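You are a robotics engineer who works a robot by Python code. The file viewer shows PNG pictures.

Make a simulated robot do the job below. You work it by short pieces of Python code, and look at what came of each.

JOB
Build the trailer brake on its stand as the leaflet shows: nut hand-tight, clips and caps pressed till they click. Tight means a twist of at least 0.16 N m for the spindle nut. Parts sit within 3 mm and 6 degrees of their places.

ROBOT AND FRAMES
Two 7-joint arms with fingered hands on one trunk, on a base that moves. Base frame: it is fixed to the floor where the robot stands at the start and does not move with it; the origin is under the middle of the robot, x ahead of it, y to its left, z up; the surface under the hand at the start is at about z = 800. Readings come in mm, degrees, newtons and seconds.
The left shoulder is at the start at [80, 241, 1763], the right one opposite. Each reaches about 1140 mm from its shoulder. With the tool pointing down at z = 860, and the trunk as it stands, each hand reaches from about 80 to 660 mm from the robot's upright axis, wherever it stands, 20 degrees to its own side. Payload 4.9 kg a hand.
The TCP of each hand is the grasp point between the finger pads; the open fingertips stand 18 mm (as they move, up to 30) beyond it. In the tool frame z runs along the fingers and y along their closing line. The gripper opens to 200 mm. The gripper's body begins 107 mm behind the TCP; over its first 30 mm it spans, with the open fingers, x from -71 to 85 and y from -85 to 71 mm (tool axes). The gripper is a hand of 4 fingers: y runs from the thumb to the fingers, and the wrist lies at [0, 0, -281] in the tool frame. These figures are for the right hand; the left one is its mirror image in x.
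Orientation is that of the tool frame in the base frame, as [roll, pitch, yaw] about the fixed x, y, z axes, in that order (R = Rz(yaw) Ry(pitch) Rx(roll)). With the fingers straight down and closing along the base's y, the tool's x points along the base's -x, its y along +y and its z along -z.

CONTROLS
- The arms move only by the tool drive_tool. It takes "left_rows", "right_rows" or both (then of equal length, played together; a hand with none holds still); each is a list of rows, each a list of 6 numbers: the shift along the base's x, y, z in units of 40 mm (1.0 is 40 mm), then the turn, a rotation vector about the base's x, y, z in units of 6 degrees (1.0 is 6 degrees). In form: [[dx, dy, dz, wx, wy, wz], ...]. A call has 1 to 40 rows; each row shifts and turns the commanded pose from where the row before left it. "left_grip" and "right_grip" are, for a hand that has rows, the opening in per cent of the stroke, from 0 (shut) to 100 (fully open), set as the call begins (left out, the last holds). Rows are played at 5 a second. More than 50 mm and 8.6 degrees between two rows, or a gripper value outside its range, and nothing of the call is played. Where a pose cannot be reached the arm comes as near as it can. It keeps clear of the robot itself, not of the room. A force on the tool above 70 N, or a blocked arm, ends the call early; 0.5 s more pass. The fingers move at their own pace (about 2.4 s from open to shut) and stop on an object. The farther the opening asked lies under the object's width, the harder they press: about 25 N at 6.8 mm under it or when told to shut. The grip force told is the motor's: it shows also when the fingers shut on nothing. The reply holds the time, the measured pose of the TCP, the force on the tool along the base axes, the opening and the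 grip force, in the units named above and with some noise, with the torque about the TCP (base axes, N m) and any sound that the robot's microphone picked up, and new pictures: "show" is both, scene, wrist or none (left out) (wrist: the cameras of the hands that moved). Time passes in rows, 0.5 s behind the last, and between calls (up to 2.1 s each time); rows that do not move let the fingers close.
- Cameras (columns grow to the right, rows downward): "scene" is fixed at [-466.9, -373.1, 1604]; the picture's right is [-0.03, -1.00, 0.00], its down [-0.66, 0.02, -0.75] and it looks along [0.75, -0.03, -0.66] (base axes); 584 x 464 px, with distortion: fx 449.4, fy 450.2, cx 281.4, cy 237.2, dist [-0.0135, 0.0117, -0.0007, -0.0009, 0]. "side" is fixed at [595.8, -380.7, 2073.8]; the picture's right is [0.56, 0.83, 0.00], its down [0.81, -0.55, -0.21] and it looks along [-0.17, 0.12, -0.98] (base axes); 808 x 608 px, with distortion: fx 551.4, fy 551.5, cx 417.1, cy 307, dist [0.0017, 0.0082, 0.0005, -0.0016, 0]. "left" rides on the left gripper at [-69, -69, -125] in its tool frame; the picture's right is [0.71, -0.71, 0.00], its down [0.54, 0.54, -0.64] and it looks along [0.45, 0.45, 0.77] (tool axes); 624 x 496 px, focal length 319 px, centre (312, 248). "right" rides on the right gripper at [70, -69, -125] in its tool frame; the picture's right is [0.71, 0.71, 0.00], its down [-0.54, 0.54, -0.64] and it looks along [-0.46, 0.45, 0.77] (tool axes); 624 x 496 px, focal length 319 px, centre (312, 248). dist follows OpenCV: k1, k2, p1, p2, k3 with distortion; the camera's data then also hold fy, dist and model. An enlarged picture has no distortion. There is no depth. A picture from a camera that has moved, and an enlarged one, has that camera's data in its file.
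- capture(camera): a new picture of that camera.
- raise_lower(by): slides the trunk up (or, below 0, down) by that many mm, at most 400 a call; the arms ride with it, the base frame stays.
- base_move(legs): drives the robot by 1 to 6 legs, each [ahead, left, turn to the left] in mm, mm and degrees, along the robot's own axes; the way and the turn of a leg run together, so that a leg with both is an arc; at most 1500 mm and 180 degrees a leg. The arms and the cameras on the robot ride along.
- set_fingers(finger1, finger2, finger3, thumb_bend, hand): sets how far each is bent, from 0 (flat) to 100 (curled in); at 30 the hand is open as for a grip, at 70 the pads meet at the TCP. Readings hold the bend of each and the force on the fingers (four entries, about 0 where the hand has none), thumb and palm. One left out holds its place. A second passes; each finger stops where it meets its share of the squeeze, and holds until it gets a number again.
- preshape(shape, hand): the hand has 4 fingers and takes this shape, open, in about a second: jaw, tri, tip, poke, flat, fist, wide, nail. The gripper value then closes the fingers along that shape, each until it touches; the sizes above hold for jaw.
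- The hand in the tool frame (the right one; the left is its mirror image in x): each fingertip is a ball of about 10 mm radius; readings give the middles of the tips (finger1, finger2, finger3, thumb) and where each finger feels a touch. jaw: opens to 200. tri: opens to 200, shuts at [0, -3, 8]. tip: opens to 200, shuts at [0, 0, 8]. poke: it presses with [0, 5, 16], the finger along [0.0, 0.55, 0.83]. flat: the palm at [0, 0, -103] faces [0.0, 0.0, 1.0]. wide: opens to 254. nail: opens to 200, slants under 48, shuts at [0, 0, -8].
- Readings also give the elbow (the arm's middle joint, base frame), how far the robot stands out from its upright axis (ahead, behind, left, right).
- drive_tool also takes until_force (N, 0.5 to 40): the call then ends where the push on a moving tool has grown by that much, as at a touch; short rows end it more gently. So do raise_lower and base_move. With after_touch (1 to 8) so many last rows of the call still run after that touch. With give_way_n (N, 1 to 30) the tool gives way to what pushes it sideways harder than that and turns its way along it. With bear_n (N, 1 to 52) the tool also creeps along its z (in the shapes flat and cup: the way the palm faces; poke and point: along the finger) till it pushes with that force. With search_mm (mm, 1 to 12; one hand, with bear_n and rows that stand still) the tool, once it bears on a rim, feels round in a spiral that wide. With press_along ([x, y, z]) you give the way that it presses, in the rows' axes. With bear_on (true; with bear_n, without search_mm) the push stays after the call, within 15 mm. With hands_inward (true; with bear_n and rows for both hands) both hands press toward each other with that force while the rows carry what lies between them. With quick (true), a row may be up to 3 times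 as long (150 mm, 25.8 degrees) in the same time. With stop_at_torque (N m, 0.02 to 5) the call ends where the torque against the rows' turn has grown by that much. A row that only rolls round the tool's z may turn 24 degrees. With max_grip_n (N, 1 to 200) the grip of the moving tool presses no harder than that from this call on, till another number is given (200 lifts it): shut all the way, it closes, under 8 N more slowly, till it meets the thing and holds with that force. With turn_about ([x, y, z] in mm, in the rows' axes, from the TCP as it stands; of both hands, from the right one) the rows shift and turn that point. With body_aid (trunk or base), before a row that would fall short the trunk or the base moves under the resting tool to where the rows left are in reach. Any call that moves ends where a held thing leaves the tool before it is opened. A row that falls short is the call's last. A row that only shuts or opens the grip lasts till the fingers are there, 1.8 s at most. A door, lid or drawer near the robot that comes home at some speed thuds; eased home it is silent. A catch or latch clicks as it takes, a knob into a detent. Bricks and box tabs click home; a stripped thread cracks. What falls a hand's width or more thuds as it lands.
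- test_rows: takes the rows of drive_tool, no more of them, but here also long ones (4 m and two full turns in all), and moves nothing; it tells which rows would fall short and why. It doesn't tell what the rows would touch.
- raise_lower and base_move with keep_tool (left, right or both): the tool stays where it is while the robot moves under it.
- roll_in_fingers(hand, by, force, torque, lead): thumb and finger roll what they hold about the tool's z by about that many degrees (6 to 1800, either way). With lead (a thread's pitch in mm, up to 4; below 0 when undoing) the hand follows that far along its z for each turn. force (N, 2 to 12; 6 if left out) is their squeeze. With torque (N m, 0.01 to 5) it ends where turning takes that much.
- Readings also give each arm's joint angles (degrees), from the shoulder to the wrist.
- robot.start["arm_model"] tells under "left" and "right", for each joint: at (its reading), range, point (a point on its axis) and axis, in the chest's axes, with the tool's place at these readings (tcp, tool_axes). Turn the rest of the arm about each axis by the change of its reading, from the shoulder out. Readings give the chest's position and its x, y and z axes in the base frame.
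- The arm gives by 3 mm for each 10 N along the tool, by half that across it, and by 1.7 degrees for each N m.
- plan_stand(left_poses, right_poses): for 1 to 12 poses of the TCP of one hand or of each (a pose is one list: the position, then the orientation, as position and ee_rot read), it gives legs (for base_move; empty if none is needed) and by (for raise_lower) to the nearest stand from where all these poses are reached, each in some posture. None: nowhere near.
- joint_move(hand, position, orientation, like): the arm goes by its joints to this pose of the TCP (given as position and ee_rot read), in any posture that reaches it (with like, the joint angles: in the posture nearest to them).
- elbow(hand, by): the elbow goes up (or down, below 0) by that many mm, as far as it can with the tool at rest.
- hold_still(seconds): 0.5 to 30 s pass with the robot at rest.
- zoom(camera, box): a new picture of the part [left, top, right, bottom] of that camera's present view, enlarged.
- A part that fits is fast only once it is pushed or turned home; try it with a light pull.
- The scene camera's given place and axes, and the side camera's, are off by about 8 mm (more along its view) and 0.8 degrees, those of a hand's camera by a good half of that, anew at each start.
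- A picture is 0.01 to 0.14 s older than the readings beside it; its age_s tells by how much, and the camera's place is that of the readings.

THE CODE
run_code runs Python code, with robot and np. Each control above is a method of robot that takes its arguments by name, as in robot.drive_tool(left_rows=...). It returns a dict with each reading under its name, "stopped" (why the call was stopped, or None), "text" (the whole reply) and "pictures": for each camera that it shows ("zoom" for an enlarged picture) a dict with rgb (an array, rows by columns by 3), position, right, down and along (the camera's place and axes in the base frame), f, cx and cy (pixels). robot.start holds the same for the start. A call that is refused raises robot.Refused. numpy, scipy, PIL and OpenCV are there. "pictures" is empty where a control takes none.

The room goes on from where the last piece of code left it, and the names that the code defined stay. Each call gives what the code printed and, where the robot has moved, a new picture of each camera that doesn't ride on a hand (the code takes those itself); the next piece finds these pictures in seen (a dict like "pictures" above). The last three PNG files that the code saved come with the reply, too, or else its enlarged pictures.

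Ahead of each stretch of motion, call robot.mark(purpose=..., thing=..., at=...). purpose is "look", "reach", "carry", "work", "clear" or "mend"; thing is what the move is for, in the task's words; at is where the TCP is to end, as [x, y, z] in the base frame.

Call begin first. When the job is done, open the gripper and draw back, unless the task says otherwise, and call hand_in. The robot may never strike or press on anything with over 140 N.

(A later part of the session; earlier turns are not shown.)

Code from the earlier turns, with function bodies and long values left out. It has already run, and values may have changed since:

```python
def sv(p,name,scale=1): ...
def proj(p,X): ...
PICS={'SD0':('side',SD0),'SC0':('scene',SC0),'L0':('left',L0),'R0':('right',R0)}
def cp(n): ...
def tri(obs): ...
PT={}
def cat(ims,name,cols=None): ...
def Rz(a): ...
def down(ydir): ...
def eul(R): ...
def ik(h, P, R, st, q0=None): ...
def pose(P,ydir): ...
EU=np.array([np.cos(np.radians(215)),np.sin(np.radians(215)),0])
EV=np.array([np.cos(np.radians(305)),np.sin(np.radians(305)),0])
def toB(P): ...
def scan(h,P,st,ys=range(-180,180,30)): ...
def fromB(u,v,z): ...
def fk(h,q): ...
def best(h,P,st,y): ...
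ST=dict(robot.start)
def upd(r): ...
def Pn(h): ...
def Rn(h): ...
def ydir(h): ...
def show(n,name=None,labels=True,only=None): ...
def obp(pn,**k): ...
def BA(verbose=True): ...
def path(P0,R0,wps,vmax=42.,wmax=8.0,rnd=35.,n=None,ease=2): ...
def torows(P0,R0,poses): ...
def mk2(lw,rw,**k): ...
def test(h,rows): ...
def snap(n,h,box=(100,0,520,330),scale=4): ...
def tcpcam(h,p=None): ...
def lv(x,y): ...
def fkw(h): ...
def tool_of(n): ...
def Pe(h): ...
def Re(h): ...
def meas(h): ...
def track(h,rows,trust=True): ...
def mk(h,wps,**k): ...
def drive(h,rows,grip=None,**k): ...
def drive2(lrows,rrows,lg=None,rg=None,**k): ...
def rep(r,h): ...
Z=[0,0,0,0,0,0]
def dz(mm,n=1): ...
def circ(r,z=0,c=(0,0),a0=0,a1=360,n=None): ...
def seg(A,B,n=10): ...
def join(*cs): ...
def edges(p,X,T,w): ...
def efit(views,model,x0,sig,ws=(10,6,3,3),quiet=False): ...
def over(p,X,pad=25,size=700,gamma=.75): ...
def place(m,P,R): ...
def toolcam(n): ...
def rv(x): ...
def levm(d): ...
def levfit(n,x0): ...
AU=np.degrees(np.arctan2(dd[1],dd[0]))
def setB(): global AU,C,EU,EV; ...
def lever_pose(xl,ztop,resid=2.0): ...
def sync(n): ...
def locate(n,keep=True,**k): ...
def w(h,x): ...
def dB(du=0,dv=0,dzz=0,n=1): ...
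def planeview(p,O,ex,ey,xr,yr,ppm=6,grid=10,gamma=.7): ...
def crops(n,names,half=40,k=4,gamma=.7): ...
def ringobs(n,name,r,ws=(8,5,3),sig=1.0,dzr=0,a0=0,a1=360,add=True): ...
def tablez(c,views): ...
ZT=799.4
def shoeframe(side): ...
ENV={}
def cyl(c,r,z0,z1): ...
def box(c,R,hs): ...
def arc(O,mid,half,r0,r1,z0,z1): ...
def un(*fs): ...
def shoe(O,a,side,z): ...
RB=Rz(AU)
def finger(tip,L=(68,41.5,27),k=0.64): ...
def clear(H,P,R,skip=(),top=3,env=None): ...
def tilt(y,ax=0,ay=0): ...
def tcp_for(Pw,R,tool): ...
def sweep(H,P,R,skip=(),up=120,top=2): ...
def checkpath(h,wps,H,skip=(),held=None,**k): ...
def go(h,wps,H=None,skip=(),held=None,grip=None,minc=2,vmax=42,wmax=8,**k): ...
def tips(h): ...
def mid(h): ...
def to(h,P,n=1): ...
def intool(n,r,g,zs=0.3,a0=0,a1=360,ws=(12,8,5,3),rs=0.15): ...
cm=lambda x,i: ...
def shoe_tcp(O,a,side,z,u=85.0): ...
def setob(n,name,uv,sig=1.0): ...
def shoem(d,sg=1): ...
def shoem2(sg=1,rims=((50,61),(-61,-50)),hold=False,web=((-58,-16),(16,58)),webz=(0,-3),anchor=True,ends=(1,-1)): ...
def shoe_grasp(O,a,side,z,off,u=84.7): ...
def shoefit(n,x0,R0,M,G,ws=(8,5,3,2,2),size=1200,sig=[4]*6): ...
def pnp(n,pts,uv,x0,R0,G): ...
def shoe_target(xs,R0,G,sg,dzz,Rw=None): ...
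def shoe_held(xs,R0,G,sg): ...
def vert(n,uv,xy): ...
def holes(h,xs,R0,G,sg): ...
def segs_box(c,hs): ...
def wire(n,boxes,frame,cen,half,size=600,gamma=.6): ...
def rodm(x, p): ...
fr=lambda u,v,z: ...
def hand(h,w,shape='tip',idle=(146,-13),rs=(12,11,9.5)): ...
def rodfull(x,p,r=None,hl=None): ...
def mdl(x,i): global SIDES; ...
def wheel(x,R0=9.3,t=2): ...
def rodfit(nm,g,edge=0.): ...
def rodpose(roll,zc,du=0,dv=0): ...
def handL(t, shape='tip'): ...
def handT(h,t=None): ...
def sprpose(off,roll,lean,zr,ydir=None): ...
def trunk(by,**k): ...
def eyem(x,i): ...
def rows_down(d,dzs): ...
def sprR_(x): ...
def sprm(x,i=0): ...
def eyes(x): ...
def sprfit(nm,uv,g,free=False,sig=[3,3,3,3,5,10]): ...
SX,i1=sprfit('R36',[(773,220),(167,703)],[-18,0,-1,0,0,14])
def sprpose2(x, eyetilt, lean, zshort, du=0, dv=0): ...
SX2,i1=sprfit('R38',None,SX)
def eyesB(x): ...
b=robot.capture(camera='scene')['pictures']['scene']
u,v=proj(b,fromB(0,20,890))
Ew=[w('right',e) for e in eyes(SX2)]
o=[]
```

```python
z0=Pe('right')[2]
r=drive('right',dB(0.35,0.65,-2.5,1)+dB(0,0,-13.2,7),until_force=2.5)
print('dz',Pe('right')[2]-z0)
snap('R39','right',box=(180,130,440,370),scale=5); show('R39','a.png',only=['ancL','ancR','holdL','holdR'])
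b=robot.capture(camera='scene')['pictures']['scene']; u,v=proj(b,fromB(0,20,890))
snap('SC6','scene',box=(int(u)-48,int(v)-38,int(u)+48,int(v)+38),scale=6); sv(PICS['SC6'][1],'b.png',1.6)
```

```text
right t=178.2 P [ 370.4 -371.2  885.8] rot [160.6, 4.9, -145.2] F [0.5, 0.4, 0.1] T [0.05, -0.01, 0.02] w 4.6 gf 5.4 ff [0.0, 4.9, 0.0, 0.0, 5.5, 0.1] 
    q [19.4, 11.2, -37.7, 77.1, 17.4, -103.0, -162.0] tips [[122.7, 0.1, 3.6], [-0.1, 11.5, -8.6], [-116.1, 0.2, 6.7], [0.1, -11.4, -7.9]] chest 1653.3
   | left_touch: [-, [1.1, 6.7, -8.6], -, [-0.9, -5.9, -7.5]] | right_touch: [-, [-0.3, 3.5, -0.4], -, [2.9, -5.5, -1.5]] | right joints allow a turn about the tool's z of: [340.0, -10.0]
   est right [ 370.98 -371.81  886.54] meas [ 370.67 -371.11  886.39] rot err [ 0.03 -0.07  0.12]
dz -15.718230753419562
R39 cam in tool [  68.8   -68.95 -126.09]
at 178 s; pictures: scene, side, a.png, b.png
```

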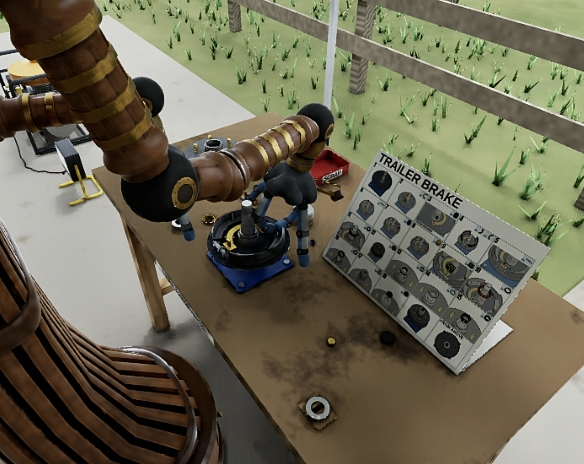

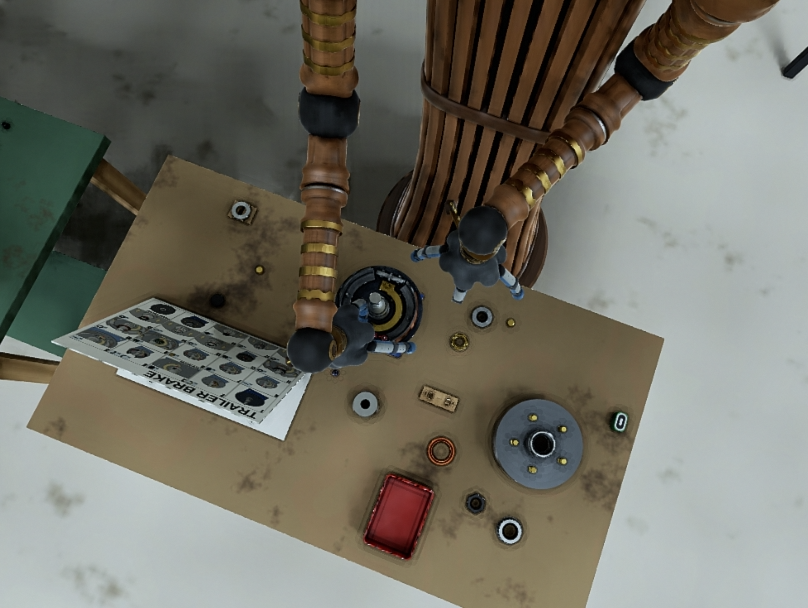

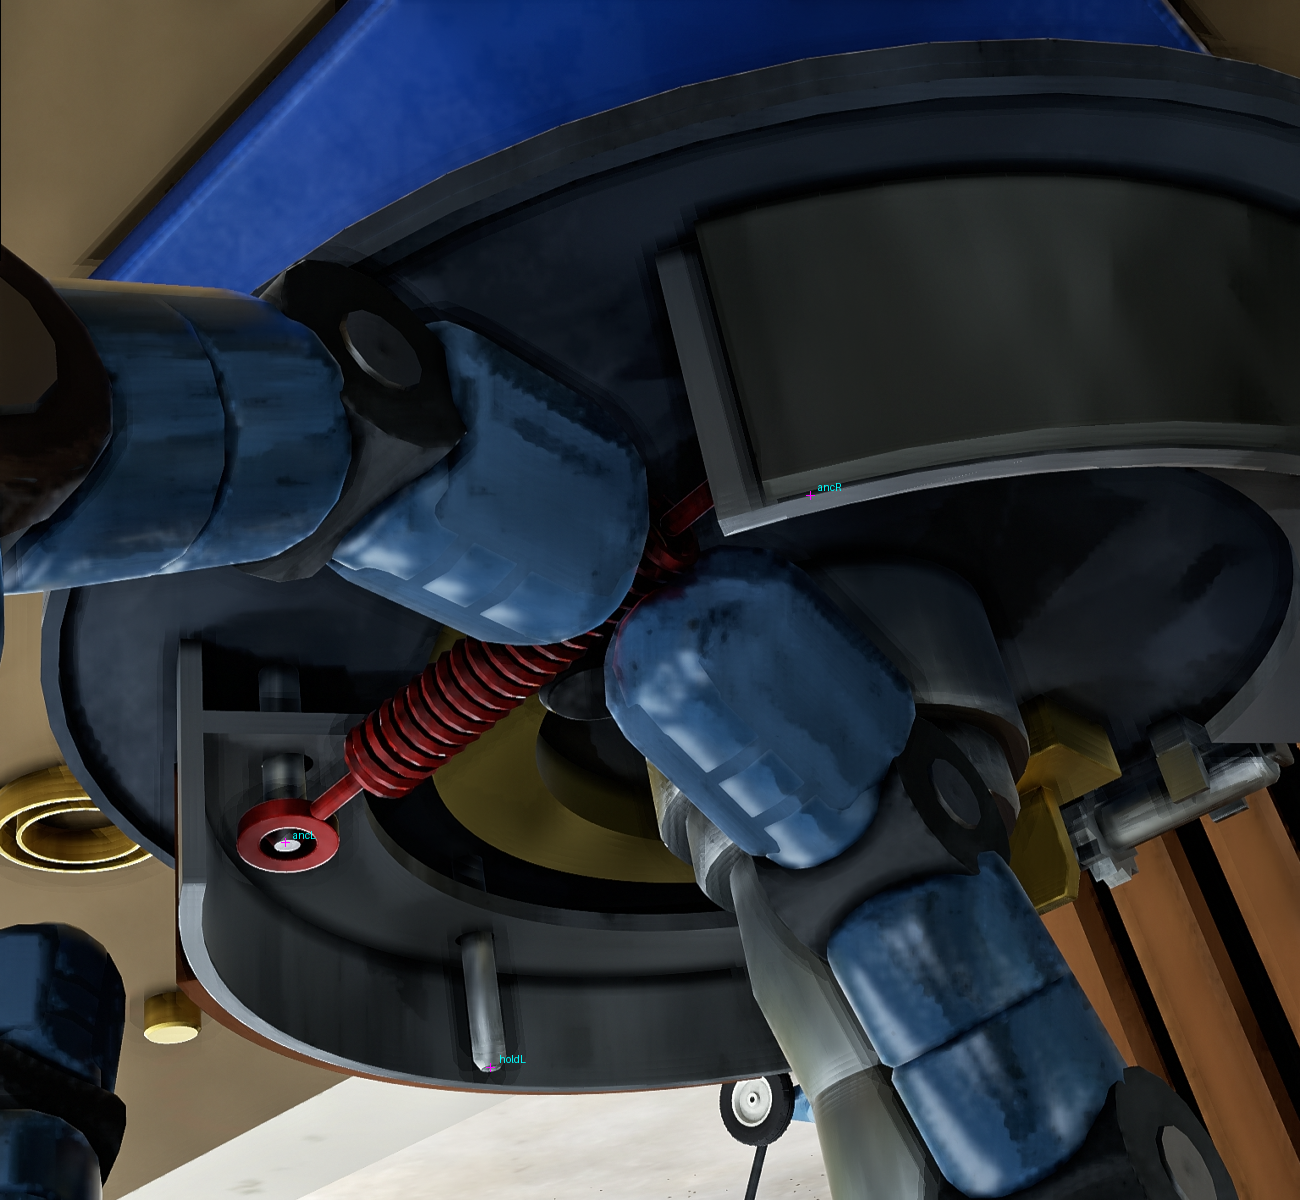

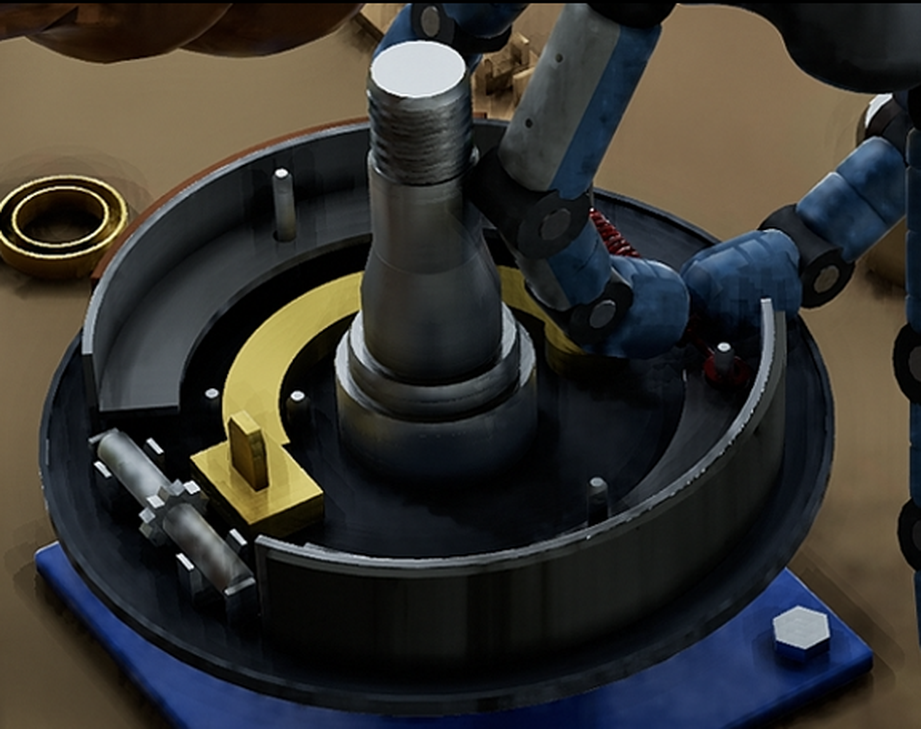

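```python
for ww in(4,10,14,18): print(ww,clear(hand('right',ww,'nail',idle=[(146,-13),(116,6)]),Pe('right'),Re('right')))
robot.mark(purpose='clear',thing='return spring',at=fromB(40,120,960).round().tolist())
r=drive('right',[Z]*2,grip=7)
snap('R40','right',box=(180,130,440,370),scale=4); show('R40','a.png',only=['x'])
snap('SC7','scene',box=(int(u)-48,int(v)-38,int(u)+48,int(v)+38),scale=6); sv(PICS['SC7'][1],'b.png',1.6)
```

```text
4 [(2.0, 'spindle', 'f2'), (5.8, 'plate', 'th'), (6.6, 'clip', 'f2')]
10 [(1.0, 'spindle', 'f2'), (5.6, 'plate', 'th'), (6.8, 'clip', 'f2')]
14 [(0.5, 'spindle', 'f2'), (5.8, 'plate', 'th'), (6.4, 'clip', 'f2n')]
18 [(0.1, 'spindle', 'f2'), (5.7, 'plate', 'th'), (6.1, 'clip', 'f2n')]
right t=179.5 P [ 370.3 -371.6  885.8] rot [160.7, 4.9, -145.2] F [0.9, -0.4, 0.6] T [-0.01, -0.02, -0.02] w 12.8 gf 0.1 ff [0.1, 0.0, 0.1, 0.0, 0.0, 0.0] 
    q [19.4, 11.2, -37.7, 77.1, 17.4, -103.0, -162.0] tips [[144.1, -0.6, -11.2], [0.0, 16.1, -8.1], [-143.5, -0.7, -11.5], [-0.1, -16.4, -7.5]] chest 1653.3
   | left_mean force: [0.11, 0.2, -0.13] | left_touch: [-, [1.9, 7.3, -9.6], -, [-0.9, -6.1, -8.7]] | right_mean force: [-0.15, 0.33, 0.33] | right joints allow a turn about the tool's z of: [340.0, -10.0]
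   est right [ 370.93 -371.77  886.52] meas [ 370.54 -371.48  886.34] rot err [-0.03 -0.1   0.11]
R40 cam in tool [  68.82  -69.04 -125.93]
at 180 s; pictures: scene, side, a.png, b.png
```

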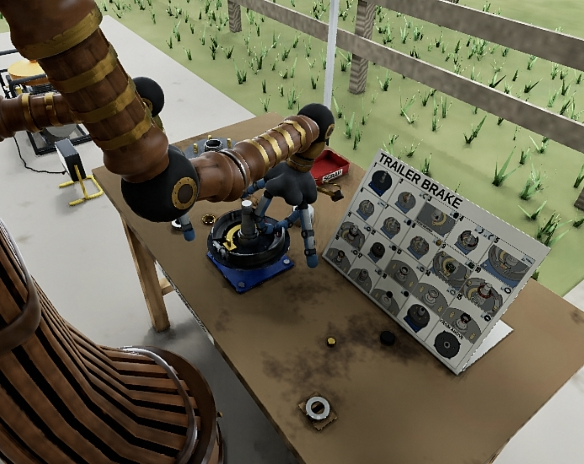

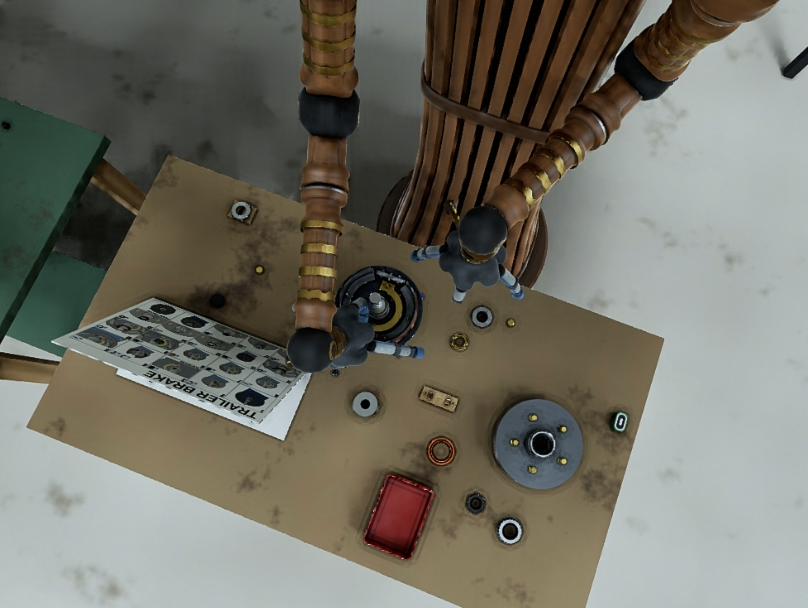

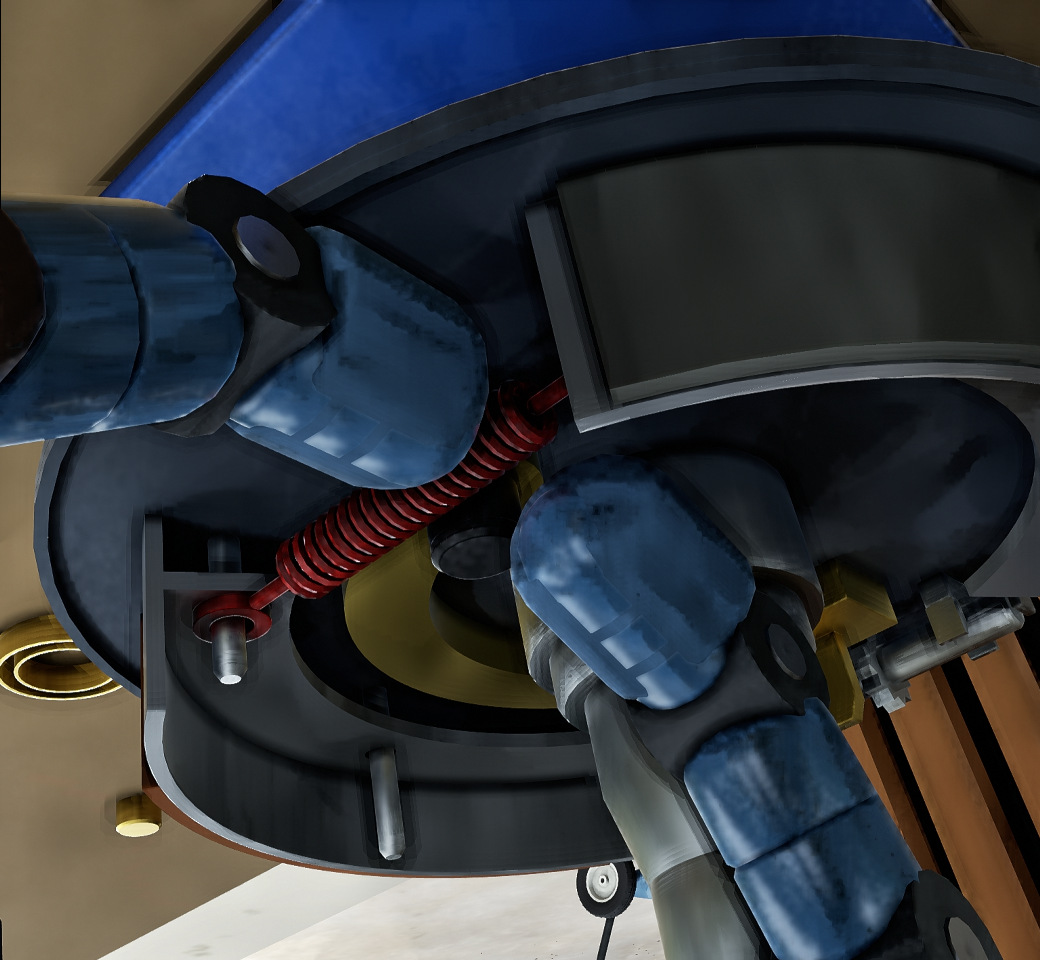

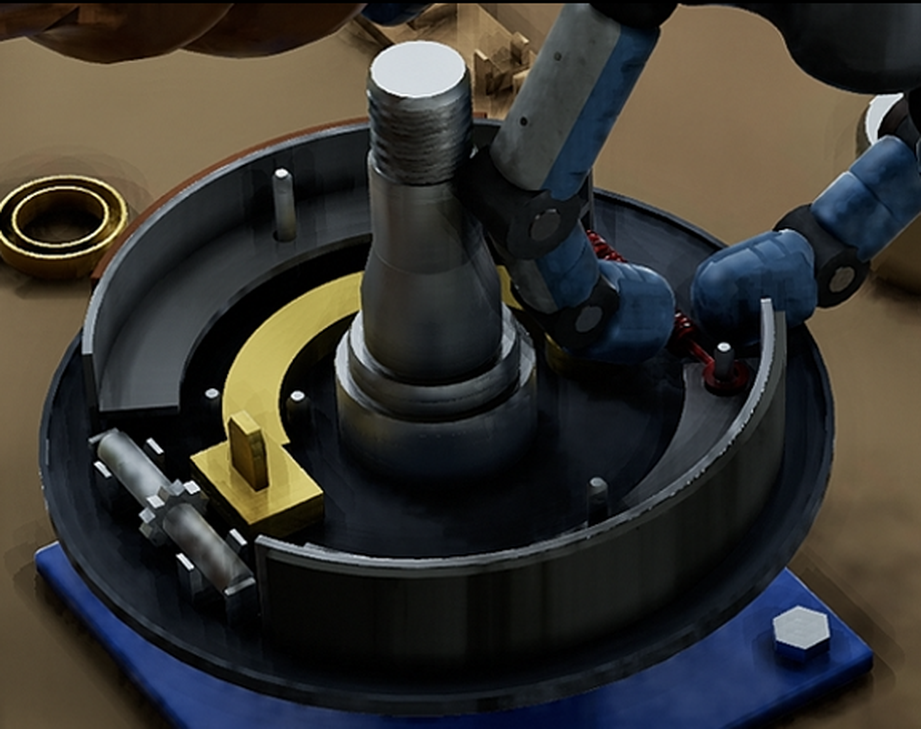

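```python
ENV['spring']=box(fromB(0,59.7,883),RB,[46,4,4])
HnR=hand('right',22,'nail',idle=[(146,-13),(116,6)]); HnR0=hand('right',22,'nail',idle=[(146,-13)])
G=np.array([*PT['sprR'][:2],ZT+5])
for yd in range(-180,180,10):
    print(yd,clear(HnR0,G,down(yd),skip=('table','sprR'),top=2),sweep(HnR0,G,down(yd),skip=('table','sprR'),up=60,top=1),clear(HnR,G,down(yd),skip=('table','sprR'),top=1))
```

```text
-180 [(-10.8, 'plate', '-x'), (-1.5, 'base', '-x')] [(-13.6, 'spring', '-x')] [(-15.2, 'base', '-x')]
-170 [(-10.8, 'plate', '-x'), (-8.5, 'spring', '-x')] [(-14.2, 'lever', '-x')] [(-15.2, 'base', '-x')]
-160 [(-15.5, 'plate', '-xn'), (-10.6, 'spring', '-x')] [(-15.7, 'plate', '-xn')] [(-15.5, 'plate', '-xn')]
-150 [(-13.7, 'spring', '-x'), (-13.0, 'shoeR', '-x')] [(-13.7, 'spring', '-x')] [(-15.2, 'base', '-x')]
-140 [(-13.8, 'leaflet', 'f2'), (-13.2, 'shoeR', '-x')] [(-13.8, 'leaflet', 'f2')] [(-15.2, 'base', '-x')]
-130 [(-12.9, 'leaflet', 'f2'), (-10.8, 'plate', '-x')] [(-14.1, 'leaflet', 'f2')] [(-14.9, 'base', '-x')]
-120 [(-13.0, 'leaflet', 'f2'), (0.4, 'plate', '-x')] [(-14.9, 'leaflet', 'f2')] [(-13.0, 'leaflet', 'f2')]
-110 [(-13.4, 'leaflet', 'f2'), (14.0, 'plate', 'th')] [(-15.0, 'leaflet', 'f2')] [(-13.4, 'leaflet', 'f2')]
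-100 [(-6.0, 'leaflet', 'f2'), (4.2, 'plate', 'th')] [(-13.3, 'leaflet', 'f2')] [(-6.0, 'leaflet', 'f2')]
-90 [(-3.1, 'plate', 'th'), (-0.1, 'dust', '+x')] [(-6.5, 'plate', 'th')] [(-17.0, 'dust', '+x')]
-80 [(-8.0, 'plate', 'th'), (-6.8, 'dust', '+x')] [(-12.0, 'plate', 'th')] [(-26.8, 'dust', '+x')]
-70 [(-9.7, 'plate', 'th'), (-2.9, 'dust', '+x')] [(-12.6, 'plate', 'th')] [(-20.7, 'dust', '+x')]
-60 [(-7.9, 'plate', 'th'), (-4.2, 'leaflet', '-x')] [(-11.8, 'plate', 'th')] [(-11.8, 'leaflet', '-x')]
-50 [(-13.3, 'leaflet', '-x'), (-2.9, 'plate', 'th')] [(-13.3, 'leaflet', '-x')] [(-13.5, 'leaflet', '-x')]
-40 [(-13.5, 'leaflet', '-x'), (4.4, 'plate', 'th')] [(-13.9, 'leaflet', '-x')] [(-13.5, 'leaflet', '-x')]
-30 [(-14.0, 'leaflet', '-x'), (2.9, 'fin', '-x')] [(-14.8, 'leaflet', '-x')] [(-15.0, 'leaflet', '-x')]
-20 [(-14.0, 'leaflet', '-x'), (-1.3, 'base', '+x')] [(-14.0, 'leaflet', '-x')] [(-14.0, 'leaflet', '-x')]
-10 [(-11.1, 'leaflet', '-x'), (-10.8, 'plate', '+x')] [(-14.7, 'leaflet', '-x')] [(-11.7, 'plate', '+x')]
0 [(-10.8, 'plate', '+x'), (-1.5, 'base', '+x')] [(-13.6, 'spring', '+x')] [(-15.2, 'base', '+x')]
10 [(-10.8, 'plate', '+x'), (-8.5, 'spring', '+x')] [(-14.2, 'lever', '+x')] [(-15.2, 'base', '+x')]
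20 [(-15.5, 'plate', '+xn'), (-10.6, 'spring', '+x')] [(-15.7, 'plate', '+xn')] [(-15.5, 'plate', '+xn')]
30 [(-13.7, 'spring', '+x'), (-13.0, 'shoeR', '+x')] [(-13.7, 'spring', '+x')] [(-15.2, 'base', '+x')]
40 [(-13.8, 'leaflet', 'th'), (-13.2, 'shoeR', '+x')] [(-13.8, 'leaflet', 'th')] [(-15.2, 'base', '+x')]
50 [(-12.9, 'leaflet', 'th'), (-10.8, 'plate', '+x')] [(-14.1, 'leaflet', 'th')] [(-14.9, 'base', '+x')]
60 [(-13.0, 'leaflet', 'th'), (0.4, 'plate', '+x')] [(-14.9, 'leaflet', 'th')] [(-13.0, 'leaflet', 'th')]
70 [(-13.4, 'leaflet', 'th'), (14.0, 'plate', 'f2')] [(-15.0, 'leaflet', 'th')] [(-13.4, 'leaflet', 'th')]
80 [(-6.0, 'leaflet', 'th'), (4.2, 'plate', 'f2')] [(-13.3, 'leaflet', 'th')] [(-6.0, 'leaflet', 'th')]
90 [(-3.1, 'plate', 'f2'), (-0.1, 'dust', '-x')] [(-6.5, 'plate', 'f2')] [(-17.0, 'dust', '-x')]
100 [(-8.0, 'plate', 'f2'), (-6.8, 'dust', '-x')] [(-12.0, 'plate', 'f2')] [(-26.8, 'dust', '-x')]
110 [(-9.7, 'plate', 'f2'), (-8.6, 'leaflet', 'cam')] [(-12.6, 'plate', 'f2')] [(-20.7, 'dust', '-x')]
120 [(-20.1, 'leaflet', 'cam'), (-7.9, 'plate', 'f2')] [(-20.1, 'leaflet', 'cam')] [(-20.1, 'leaflet', 'cam')]
130 [(-13.3, 'leaflet', '+x'), (-2.9, 'plate', 'f2')] [(-20.6, 'leaflet', 'cam')] [(-13.5, 'leaflet', '+x')]
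140 [(-13.5, 'leaflet', '+x'), (4.4, 'plate', 'f2')] [(-20.2, 'leaflet', 'cam')] [(-13.5, 'leaflet', '+x')]
150 [(-14.0, 'leaflet', '+x'), (2.9, 'fin', '+x')] [(-14.8, 'leaflet', '+x')] [(-15.0, 'leaflet', '+x')]
160 [(-14.0, 'leaflet', '+x'), (-1.3, 'base', '-x')] [(-14.0, 'leaflet', '+x')] [(-14.0, 'leaflet', '+x')]
170 [(-11.1, 'leaflet', '+x'), (-10.8, 'plate', '-x')] [(-14.7, 'leaflet', '+x')] [(-11.7, 'plate', '-x')]
at 180 s; pictures: none, as the robot has not moved
```

```python
def zmin(H,u,R,skip,c0=0.5):
    for z in np.arange(890,935,.5):
        c=clear(H,fromB(u,0,z),R,skip=skip,top=1)
        if c[0][0]>=c0: return z,c[0][1:]
    return None,c[0]
for h,u,sk in(('left',-72,'holdL'),('right',72,'holdR')):
    Ha=hand(h,10,'nail',idle=[(116,6)]); Hb=hand(h,20,'nail',idle=[(146,-13)])
    for b in (45,55,65,70,75,80,90,100,105,110,115,125,135):
        yd=AU+b-360; print(h,'b',b,'ydir %.0f'%yd,zmin(Ha,u,down(yd),(sk,)),zmin(Hb,u,down(yd),(sk,)))
```

```text
left b 45 ydir -100 (np.float64(904.0), ('shoeL', 'thn')) (np.float64(904.0), ('shoeL', 'thn'))
left b 55 ydir -90 (np.float64(903.5), ('shoeL', 'thn')) (np.float64(904.0), ('shoeL', 'thn'))
left b 65 ydir -80 (np.float64(902.0), ('shoeL', 'th')) (np.float64(904.0), ('shoeL', 'thn'))
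left b 70 ydir -75 (np.float64(901.5), ('shoeL', 'th')) (np.float64(904.0), ('shoeL', 'thn'))
left b 75 ydir -70 (np.float64(908.5), ('spindle', '-x')) (np.float64(903.5), ('shoeL', 'thn'))
left b 80 ydir -65 (np.float64(916.5), ('spindle', '-x')) (np.float64(901.5), ('shoeL', 'th'))
left b 90 ydir -55 (np.float64(923.0), ('spindle', '-x')) (np.float64(905.5), ('spindle', '-x'))
left b 100 ydir -45 (np.float64(916.5), ('spindle', '-x')) (np.float64(901.5), ('shoeL', 'f2'))
left b 105 ydir -40 (np.float64(908.0), ('spindle', '-x')) (np.float64(903.5), ('shoeL', 'f2n'))
left b 110 ydir -35 (np.float64(901.5), ('shoeL', 'f2')) (np.float64(904.0), ('shoeL', 'f2n'))
left b 115 ydir -30 (np.float64(909.0), ('ancR', '-xn')) (np.float64(904.0), ('shoeL', 'f2n'))
left b 125 ydir -20 (np.float64(903.5), ('shoeL', 'f2n')) (np.float64(904.0), ('shoeL', 'f2n'))
left b 135 ydir -10 (np.float64(904.0), ('shoeL', 'f2n')) (np.float64(904.0), ('shoeL', 'f2n'))
right b 45 ydir -100 (np.float64(904.0), ('shoeR', 'f2n')) (np.float64(904.0), ('shoeR', 'f2n'))
right b 55 ydir -90 (np.float64(903.5), ('shoeR', 'f2n')) (np.float64(904.0), ('shoeR', 'f2n'))
right b 65 ydir -80 (np.float64(908.5), ('ancL', '+xn')) (np.float64(904.0), ('shoeR', 'f2n'))
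right b 70 ydir -75 (np.float64(901.5), ('shoeR', 'f2')) (np.float64(904.0), ('shoeR', 'f2n'))
right b 75 ydir -70 (np.float64(908.0), ('spindle', '+x')) (np.float64(903.0), ('shoeR', 'f2n'))
right b 80 ydir -65 (np.float64(916.5), ('spindle', '+x')) (np.float64(901.5), ('shoeR', 'f2'))
right b 90 ydir -55 (np.float64(922.5), ('spindle', '+x')) (np.float64(905.5), ('spindle', '+x'))
right b 100 ydir -45 (np.float64(916.5), ('spindle', '+x')) (np.float64(901.5), ('shoeR', 'th'))
right b 105 ydir -40 (np.float64(908.5), ('spindle', '+x')) (np.float64(903.5), ('shoeR', 'thn'))
right b 110 ydir -35 (np.float64(901.5), ('shoeR', 'th')) (np.float64(904.0), ('shoeR', 'thn'))
right b 115 ydir -30 (np.float64(902.0), ('shoeR', 'th')) (np.float64(904.0), ('shoeR', 'thn'))
right b 125 ydir -20 (np.float64(903.5), ('shoeR', 'thn')) (np.float64(904.0), ('shoeR', 'thn'))
right b 135 ydir -10 (np.float64(904.0), ('shoeR', 'thn')) (np.float64(904.0), ('shoeR', 'thn'))
at 180 s; pictures: none, as the robot has not moved
```

```python
G=np.array([*PT['sprR'][:2],ZT+20])
for b in(228,233,238,243,248):
    Hj=hand('right',24,'jaw'); print(b,sweep(Hj,G,down(AU+b),skip=('table','sprR'),up=150,top=3))
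for b in(225,235,240,245,248,252):
    print(b,[zmin(hand('right',ww,'jaw'),72,down(AU+b),('holdR',),0.3) for ww in(11,16,22)])
print([c.cell_contents for f in ENV['shoeR'].__closure__[0].cell_contents for c in f.__closure__])
```

```text
228 [(-4.6, 'leaflet', 'th'), (7.3, 'plate', 'f2'), (15.7, 'dust', '-x')]
233 [(-0.2, 'leaflet', 'th'), (4.0, 'plate', 'f2'), (13.4, 'dust', '-x')]
238 [(1.2, 'plate', 'f2'), (4.4, 'leaflet', 'th'), (11.7, 'dust', '-x')]
243 [(-0.9, 'plate', 'f2'), (7.4, 'leaflet', 'palm'), (10.8, 'dust', '-x')]
248 [(-2.3, 'plate', 'f2'), (6.8, 'leaflet', '+x'), (10.6, 'dust', '-x')]
225 [(np.float64(921.5), ('shoeR', '+xn')), (np.float64(921.5), ('shoeR', '+xn')), (np.float64(921.5), ('shoeR', '+xn'))]
235 [(np.float64(921.5), ('shoeR', '+xn')), (np.float64(921.5), ('shoeR', '+xn')), (np.float64(921.5), ('shoeR', '+xn'))]
240 [(np.float64(921.5), ('shoeR', '+xn')), (np.float64(921.5), ('shoeR', '+xn')), (np.float64(921.5), ('shoeR', '+xn'))]
245 [(np.float64(921.5), ('shoeR', '+xn')), (np.float64(921.5), ('shoeR', '+xn')), (np.float64(921.5), ('shoeR', 'thn'))]
248 [(np.float64(921.5), ('shoeR', '+xn')), (np.float64(921.5), ('shoeR', '+xn')), (np.float64(921.5), ('shoeR', 'thn'))]
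252 [(None, (0.1, 'spindle', '-x')), (None, (-0.8, 'spindle', '-x')), (None, (-1.7, 'spindle', '-x'))]
[array([ 351.54, -312.04]), 62, np.float64(214.87605027988903), 63, 82, 878.8, 882.0, array([ 351.54, -312.04]), 62, np.float64(214.87605027988903), 82, 88, 868.8, 900.8]
at 180 s; pictures: none, as the robot has not moved
```

```python
def go2(lw,rw,HL_=None,HR_=None,lskip=(),rskip=(),lheld=None,rheld=None,minc=1,vmax=42,wmax=8,lg=None,rg=None,dry=False,**k):
    lr,rr=mk2(lw,rw,vmax=vmax,wmax=wmax); n=len(lr)
    pl=path(Pe('left'),Re('left'),lw,vmax=vmax,wmax=wmax,n=n); pr=path(Pe('right'),Re('right'),rw,vmax=vmax,wmax=wmax,n=n)
    cl=checkpath('left',lw,HL_,lskip,lheld,vmax=vmax,wmax=wmax); cr=checkpath('right',rw,HR_,rskip,rheld,vmax=vmax,wmax=wmax)
    dm=1e9
    for (P,R),(Q,S) in zip(pl,pr):
        A=HL_[0][:,:3]@R.T+P; B=HR_[0][:,:3]@S.T+Q
        dm=min(dm,(np.linalg.norm(A[:,None]-B[None],axis=2)-HL_[0][:,3][:,None]-HR_[0][:,3][None]).min())
    t=robot.test_rows(left_rows=lr,right_rows=rr)['text']; print('hands apart %.0f'%dm,n,'rows',t.split('\n')[0][:300])
    if dry: return
    assert min(cl,cr)>=minc and dm>10 and 'every row is in reach' in t
    return drive2(lr,rr,lg,rg,**k)
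q=toolcam('L24')
def tubem(x,p,r=6.0,L=13.):
    # silhouette of a short tube whose top centre is x[:3], tilted by x[3],x[4]
    R=rv([x[3],x[4],0]); return place(join(circ(r,0,a0=20,a1=110),circ(r,L,a0=150,a1=230)),np.array(x[:3]),R)
X=np.vstack([circ(6,-8.3)[0],circ(6,4.7)[0]])
over(q,X+[0,0.2,0],pad=60,size=700).save('a.png')
RpL=down(AU+70); PpL=fromB(-72,0,914)
lw=[(fromB(-110,-55,948),RpL),(PpL+[0,0,14],None),(PpL,None)]
RgR=down(AU+237); P0=Pe('right')
rw=[(P0+[0,0,14]+EV*2+EU*2,None),(P0+[0,0,50]+EV*30+EU*10,None),(np.array([*PT['sprR'][:2],955.])-EU*4,RgR)]
go2(lw,rw,handT('left'),handT('right'),rskip=('spring',),lheld=np.array([[0,0,-1.,6]]),dry=True,vmax=30)
```

```text
path 8 rows [(4.9, 'holdL', 'held', 7), (8.2, 'spindle', 'a', 7), (10.3, 'shoeL', 'thn', 7), (16.9, 'shoeR', 'an', 7)]
path 9 rows [(1.2, 'spindle', 'f2', 0), (7.0, 'clip', 'f2n', 0), (7.1, 'plate', 'th', 0), (10.1, 'pivot', 'f2n', 0)]
hands apart 47 9 rows every row is in reach
at 180 s; pictures: scene, side, a.png
```

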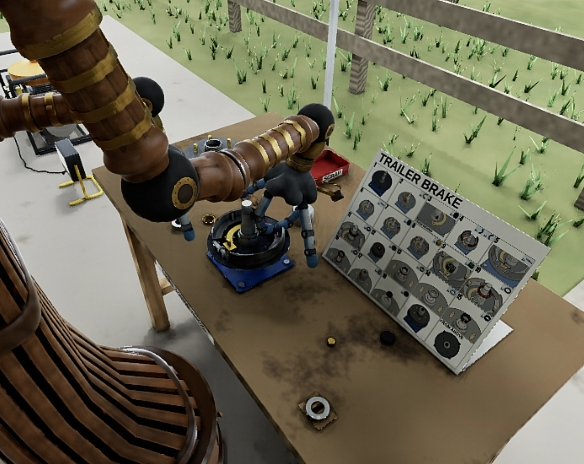

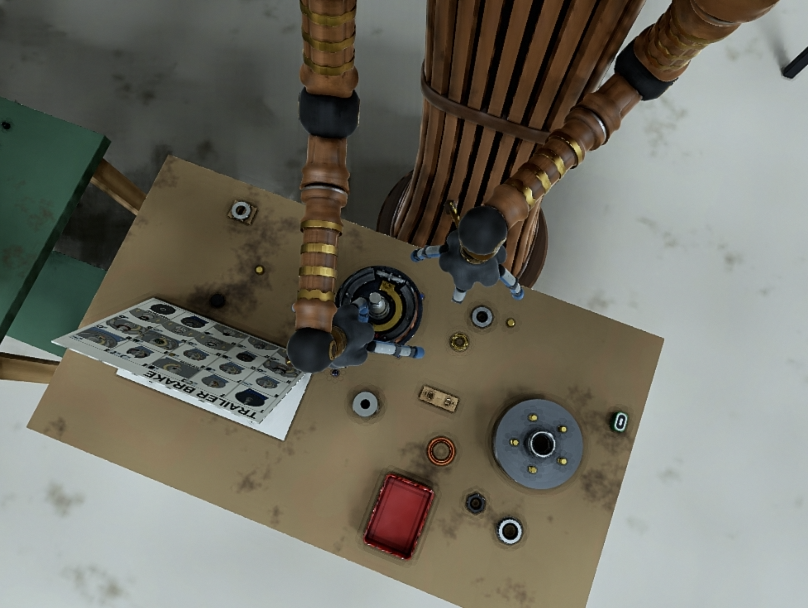

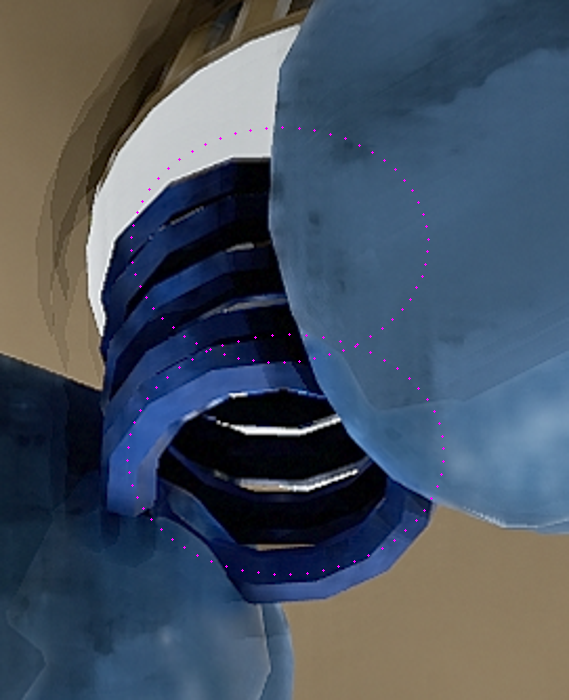

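```python
robot.mark(purpose='carry',thing='hold-down spring (left)',at=fromB(-72,0,904).round().tolist())
PpL=tcp_for(fromB(-72,0,913),RpL,[0,0.7,0]); lw=[(fromB(-110,-55,948),RpL),(PpL+[0,0,14],None),(PpL,None)]
r=go2(lw,rw,handT('left'),handT('right'),rskip=('spring',),lheld=np.array([[0,0,-1.,6]]),vmax=28)
snap('L25','left',box=(190,130,440,370),scale=5); show('L25','a.png',only=['ancL','ancR','holdL','holdR','cliptop','stub1','stub2'])
b=robot.capture(camera='scene')['pictures']['scene']; u,v=proj(b,fromB(0,0,890))
snap('SC8','scene',box=(int(u)-48,int(v)-38,int(u)+48,int(v)+38),scale=6); sv(PICS['SC8'][1],'b.png',1.6)
```

```text
path 9 rows [(3.9, 'holdL', 'held', 8), (8.4, 'spindle', 'a', 8), (9.3, 'shoeL', 'thn', 8), (16.4, 'shoeR', 'an', 8)]
path 10 rows [(1.1, 'spindle', 'f2', 0), (6.7, 'plate', 'th', 0), (6.8, 'clip', 'f2n', 0), (9.9, 'pivot', 'f2n', 0)]
hands apart 48 10 rows every row is in reach
left t=181.9 P [ 410.  -270.8  912.2] rot [-179.8, 0.2, 14.9] F [-0.3, -0.3, 1.1] T [-0.01, 0.0, -0.01] w 10.1 gf 6.0 ff [0.0, 5.0, 0.0, 0.0, 4.9, 0.0] 
    q [-8.3, -1.2, -27.4, 95.3, -0.4, -94.2, 15.1] tips [[-116.0, -0.3, 6.3], [-0.8, 13.6, -8.3], [116.3, -0.5, 6.1], [-0.6, -14.1, -7.9]] chest 1652.8
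right t=181.9 P [ 413.  -471.4  954.2] rot [-179.9, 0.0, -178.3] F [0.1, 0.2, -0.3] T [0.03, 0.02, 0.0] w 12.8 gf 0.1 ff [0.0, 0.1, 0.0, 0.0, 0.0, 0.0] 
    q [17.2, 11.8, -34.1, 87.9, 6.5, -97.6, -129.1] tips [[145.6, -0.4, -12.3], [0.0, 16.1, -8.1], [-146.8, -0.5, -12.3], [-0.1, -16.4, -7.5]] chest 1652.8
   | left_touch: [-, [0.2, 7.4, -8.9], -, [-1.9, -5.1, -8.2]] | left joints allow a turn about the tool's z of: [180.0, -150.0] | right joints allow a turn about the tool's z of: [310.0, -100.0]
   est left [ 410.31 -270.33  912.72] meas [ 410.24 -270.55  912.47] rot err [0.09 0.2  0.05]
   est right [ 412.76 -471.08  954.69] meas [ 412.61 -471.1   954.23] rot err [-0.14 -0.   -0.13]
L25 cam in tool [ -68.89  -69.87 -125.32]
at 182 s; pictures: scene, side, a.png, b.png
```

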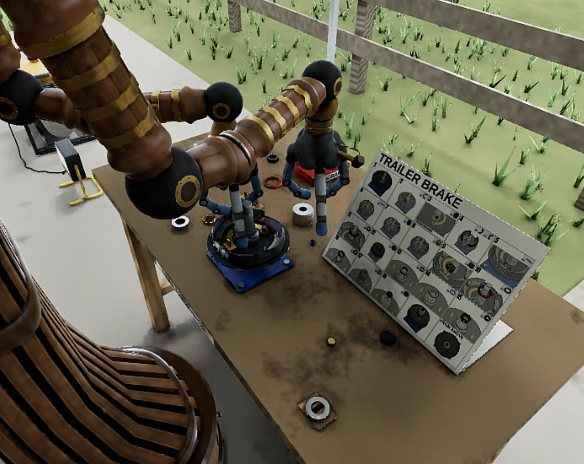

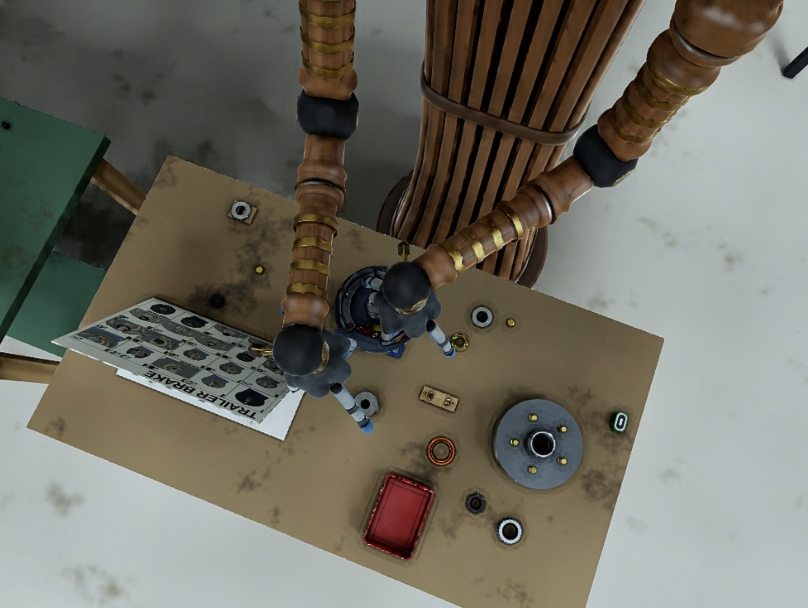

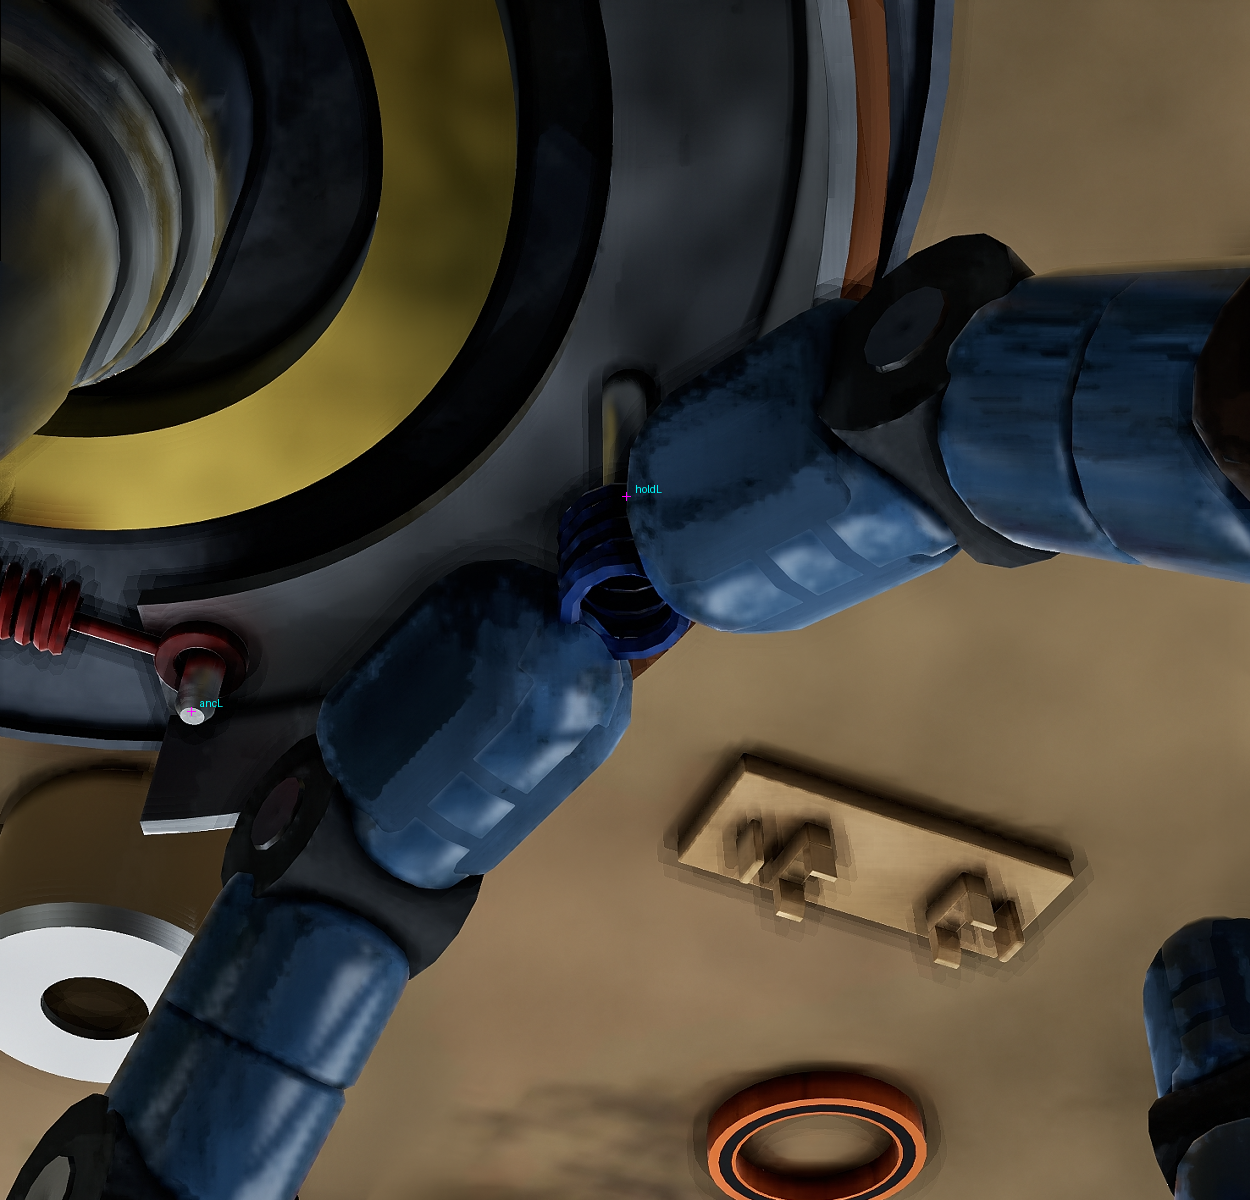

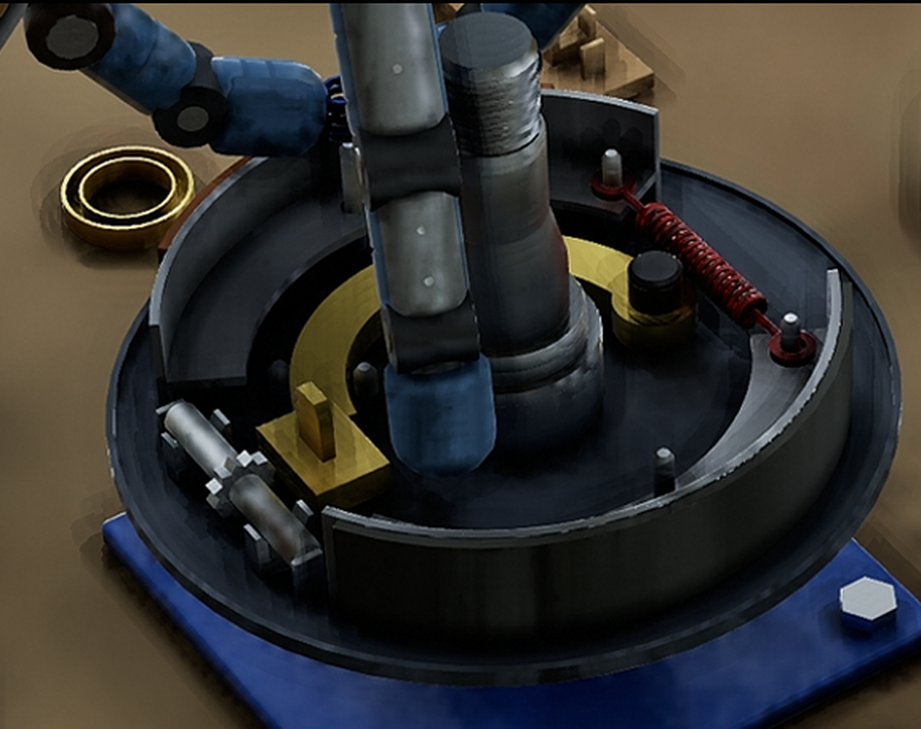

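```python
r=upd(robot.set_fingers(hand='right',finger1=66,finger2=66,finger3=66,thumb_bend=66)); rep(r,'right')
z0=Pe('left')[2]
r=drive('left',[[1.0/40,0.1/40,-2/40,0,0,0]]+dz(-8.0,4),until_force=2)
print(Pe('left')[2]-z0, tips('right'), ST['right_bend'])
snap('L26','left',box=(240,170,400,310),scale=5); show('L26','a.png',only=['ancL','holdL'])
snap('SC9','scene',box=(int(u)-48,int(v)-38,int(u)+48,int(v)+38),scale=6); sv(PICS['SC9'][1],'b.png',1.6)
```

```text
right t=183.2 P [ 413.  -471.6  954.2] rot [-179.8, 0.0, -178.1] F [-0.5, 0.6, -0.1] T [0.0, 0.0, -0.04] w 120.2 gf 0.0 ff [0.0, 0.0, 0.0, 0.0, 0.0, 0.0] 
    q [17.3, 11.8, -34.1, 87.9, 6.4, -97.5, -129.3] tips [[134.7, -0.3, -3.5], [0.5, 10.1, -8.7], [-135.1, 0.4, -4.0], [-0.4, -10.1, -4.3]] chest 1652.8
   | left_mean force: [0.21, 0.25, -0.13] | left_touch: [-, [-0.6, 7.2, -9.1], -, [-0.9, -6.4, -8.2]] | right_mean force: [0.13, -0.21, 0.1]
left t=184.7 P [ 410.9 -270.5  902.6] rot [-179.9, 0.2, 14.9] F [0.6, 0.1, 0.8] T [0.0, 0.0, 0.02] w 10.7 gf 5.8 ff [0.1, 5.2, 0.1, 0.1, 5.2, 0.0] 
    q [-8.2, -1.2, -27.3, 94.0, -0.4, -92.8, 15.0] tips [[-116.0, -0.3, 6.3], [-0.3, 14.4, -8.7], [116.3, -0.5, 6.1], [-0.6, -14.1, -7.9]] chest 1652.8
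   | left_touch: [-, [1.2, 7.4, -8.7], -, [0.2, -6.3, -7.3]] | left joints allow a turn about the tool's z of: [180.0, -150.0]
   est left [ 411.19 -270.26  902.64] meas [ 410.97 -270.33  902.5 ] rot err [0.03 0.21 0.03]
-10.07829826322461 [[ 113.1    0.6    8.3]
 [   0.     7.    -4.9]
 [-113.4   -0.6    8.4]
 [   0.1   -9.6   -3. ]] [28.0, 74.0, 28.0, 66.0]
L26 cam in tool [ -69.08  -69.7  -124.74]
at 185 s; pictures: scene, side, a.png, b.png
```

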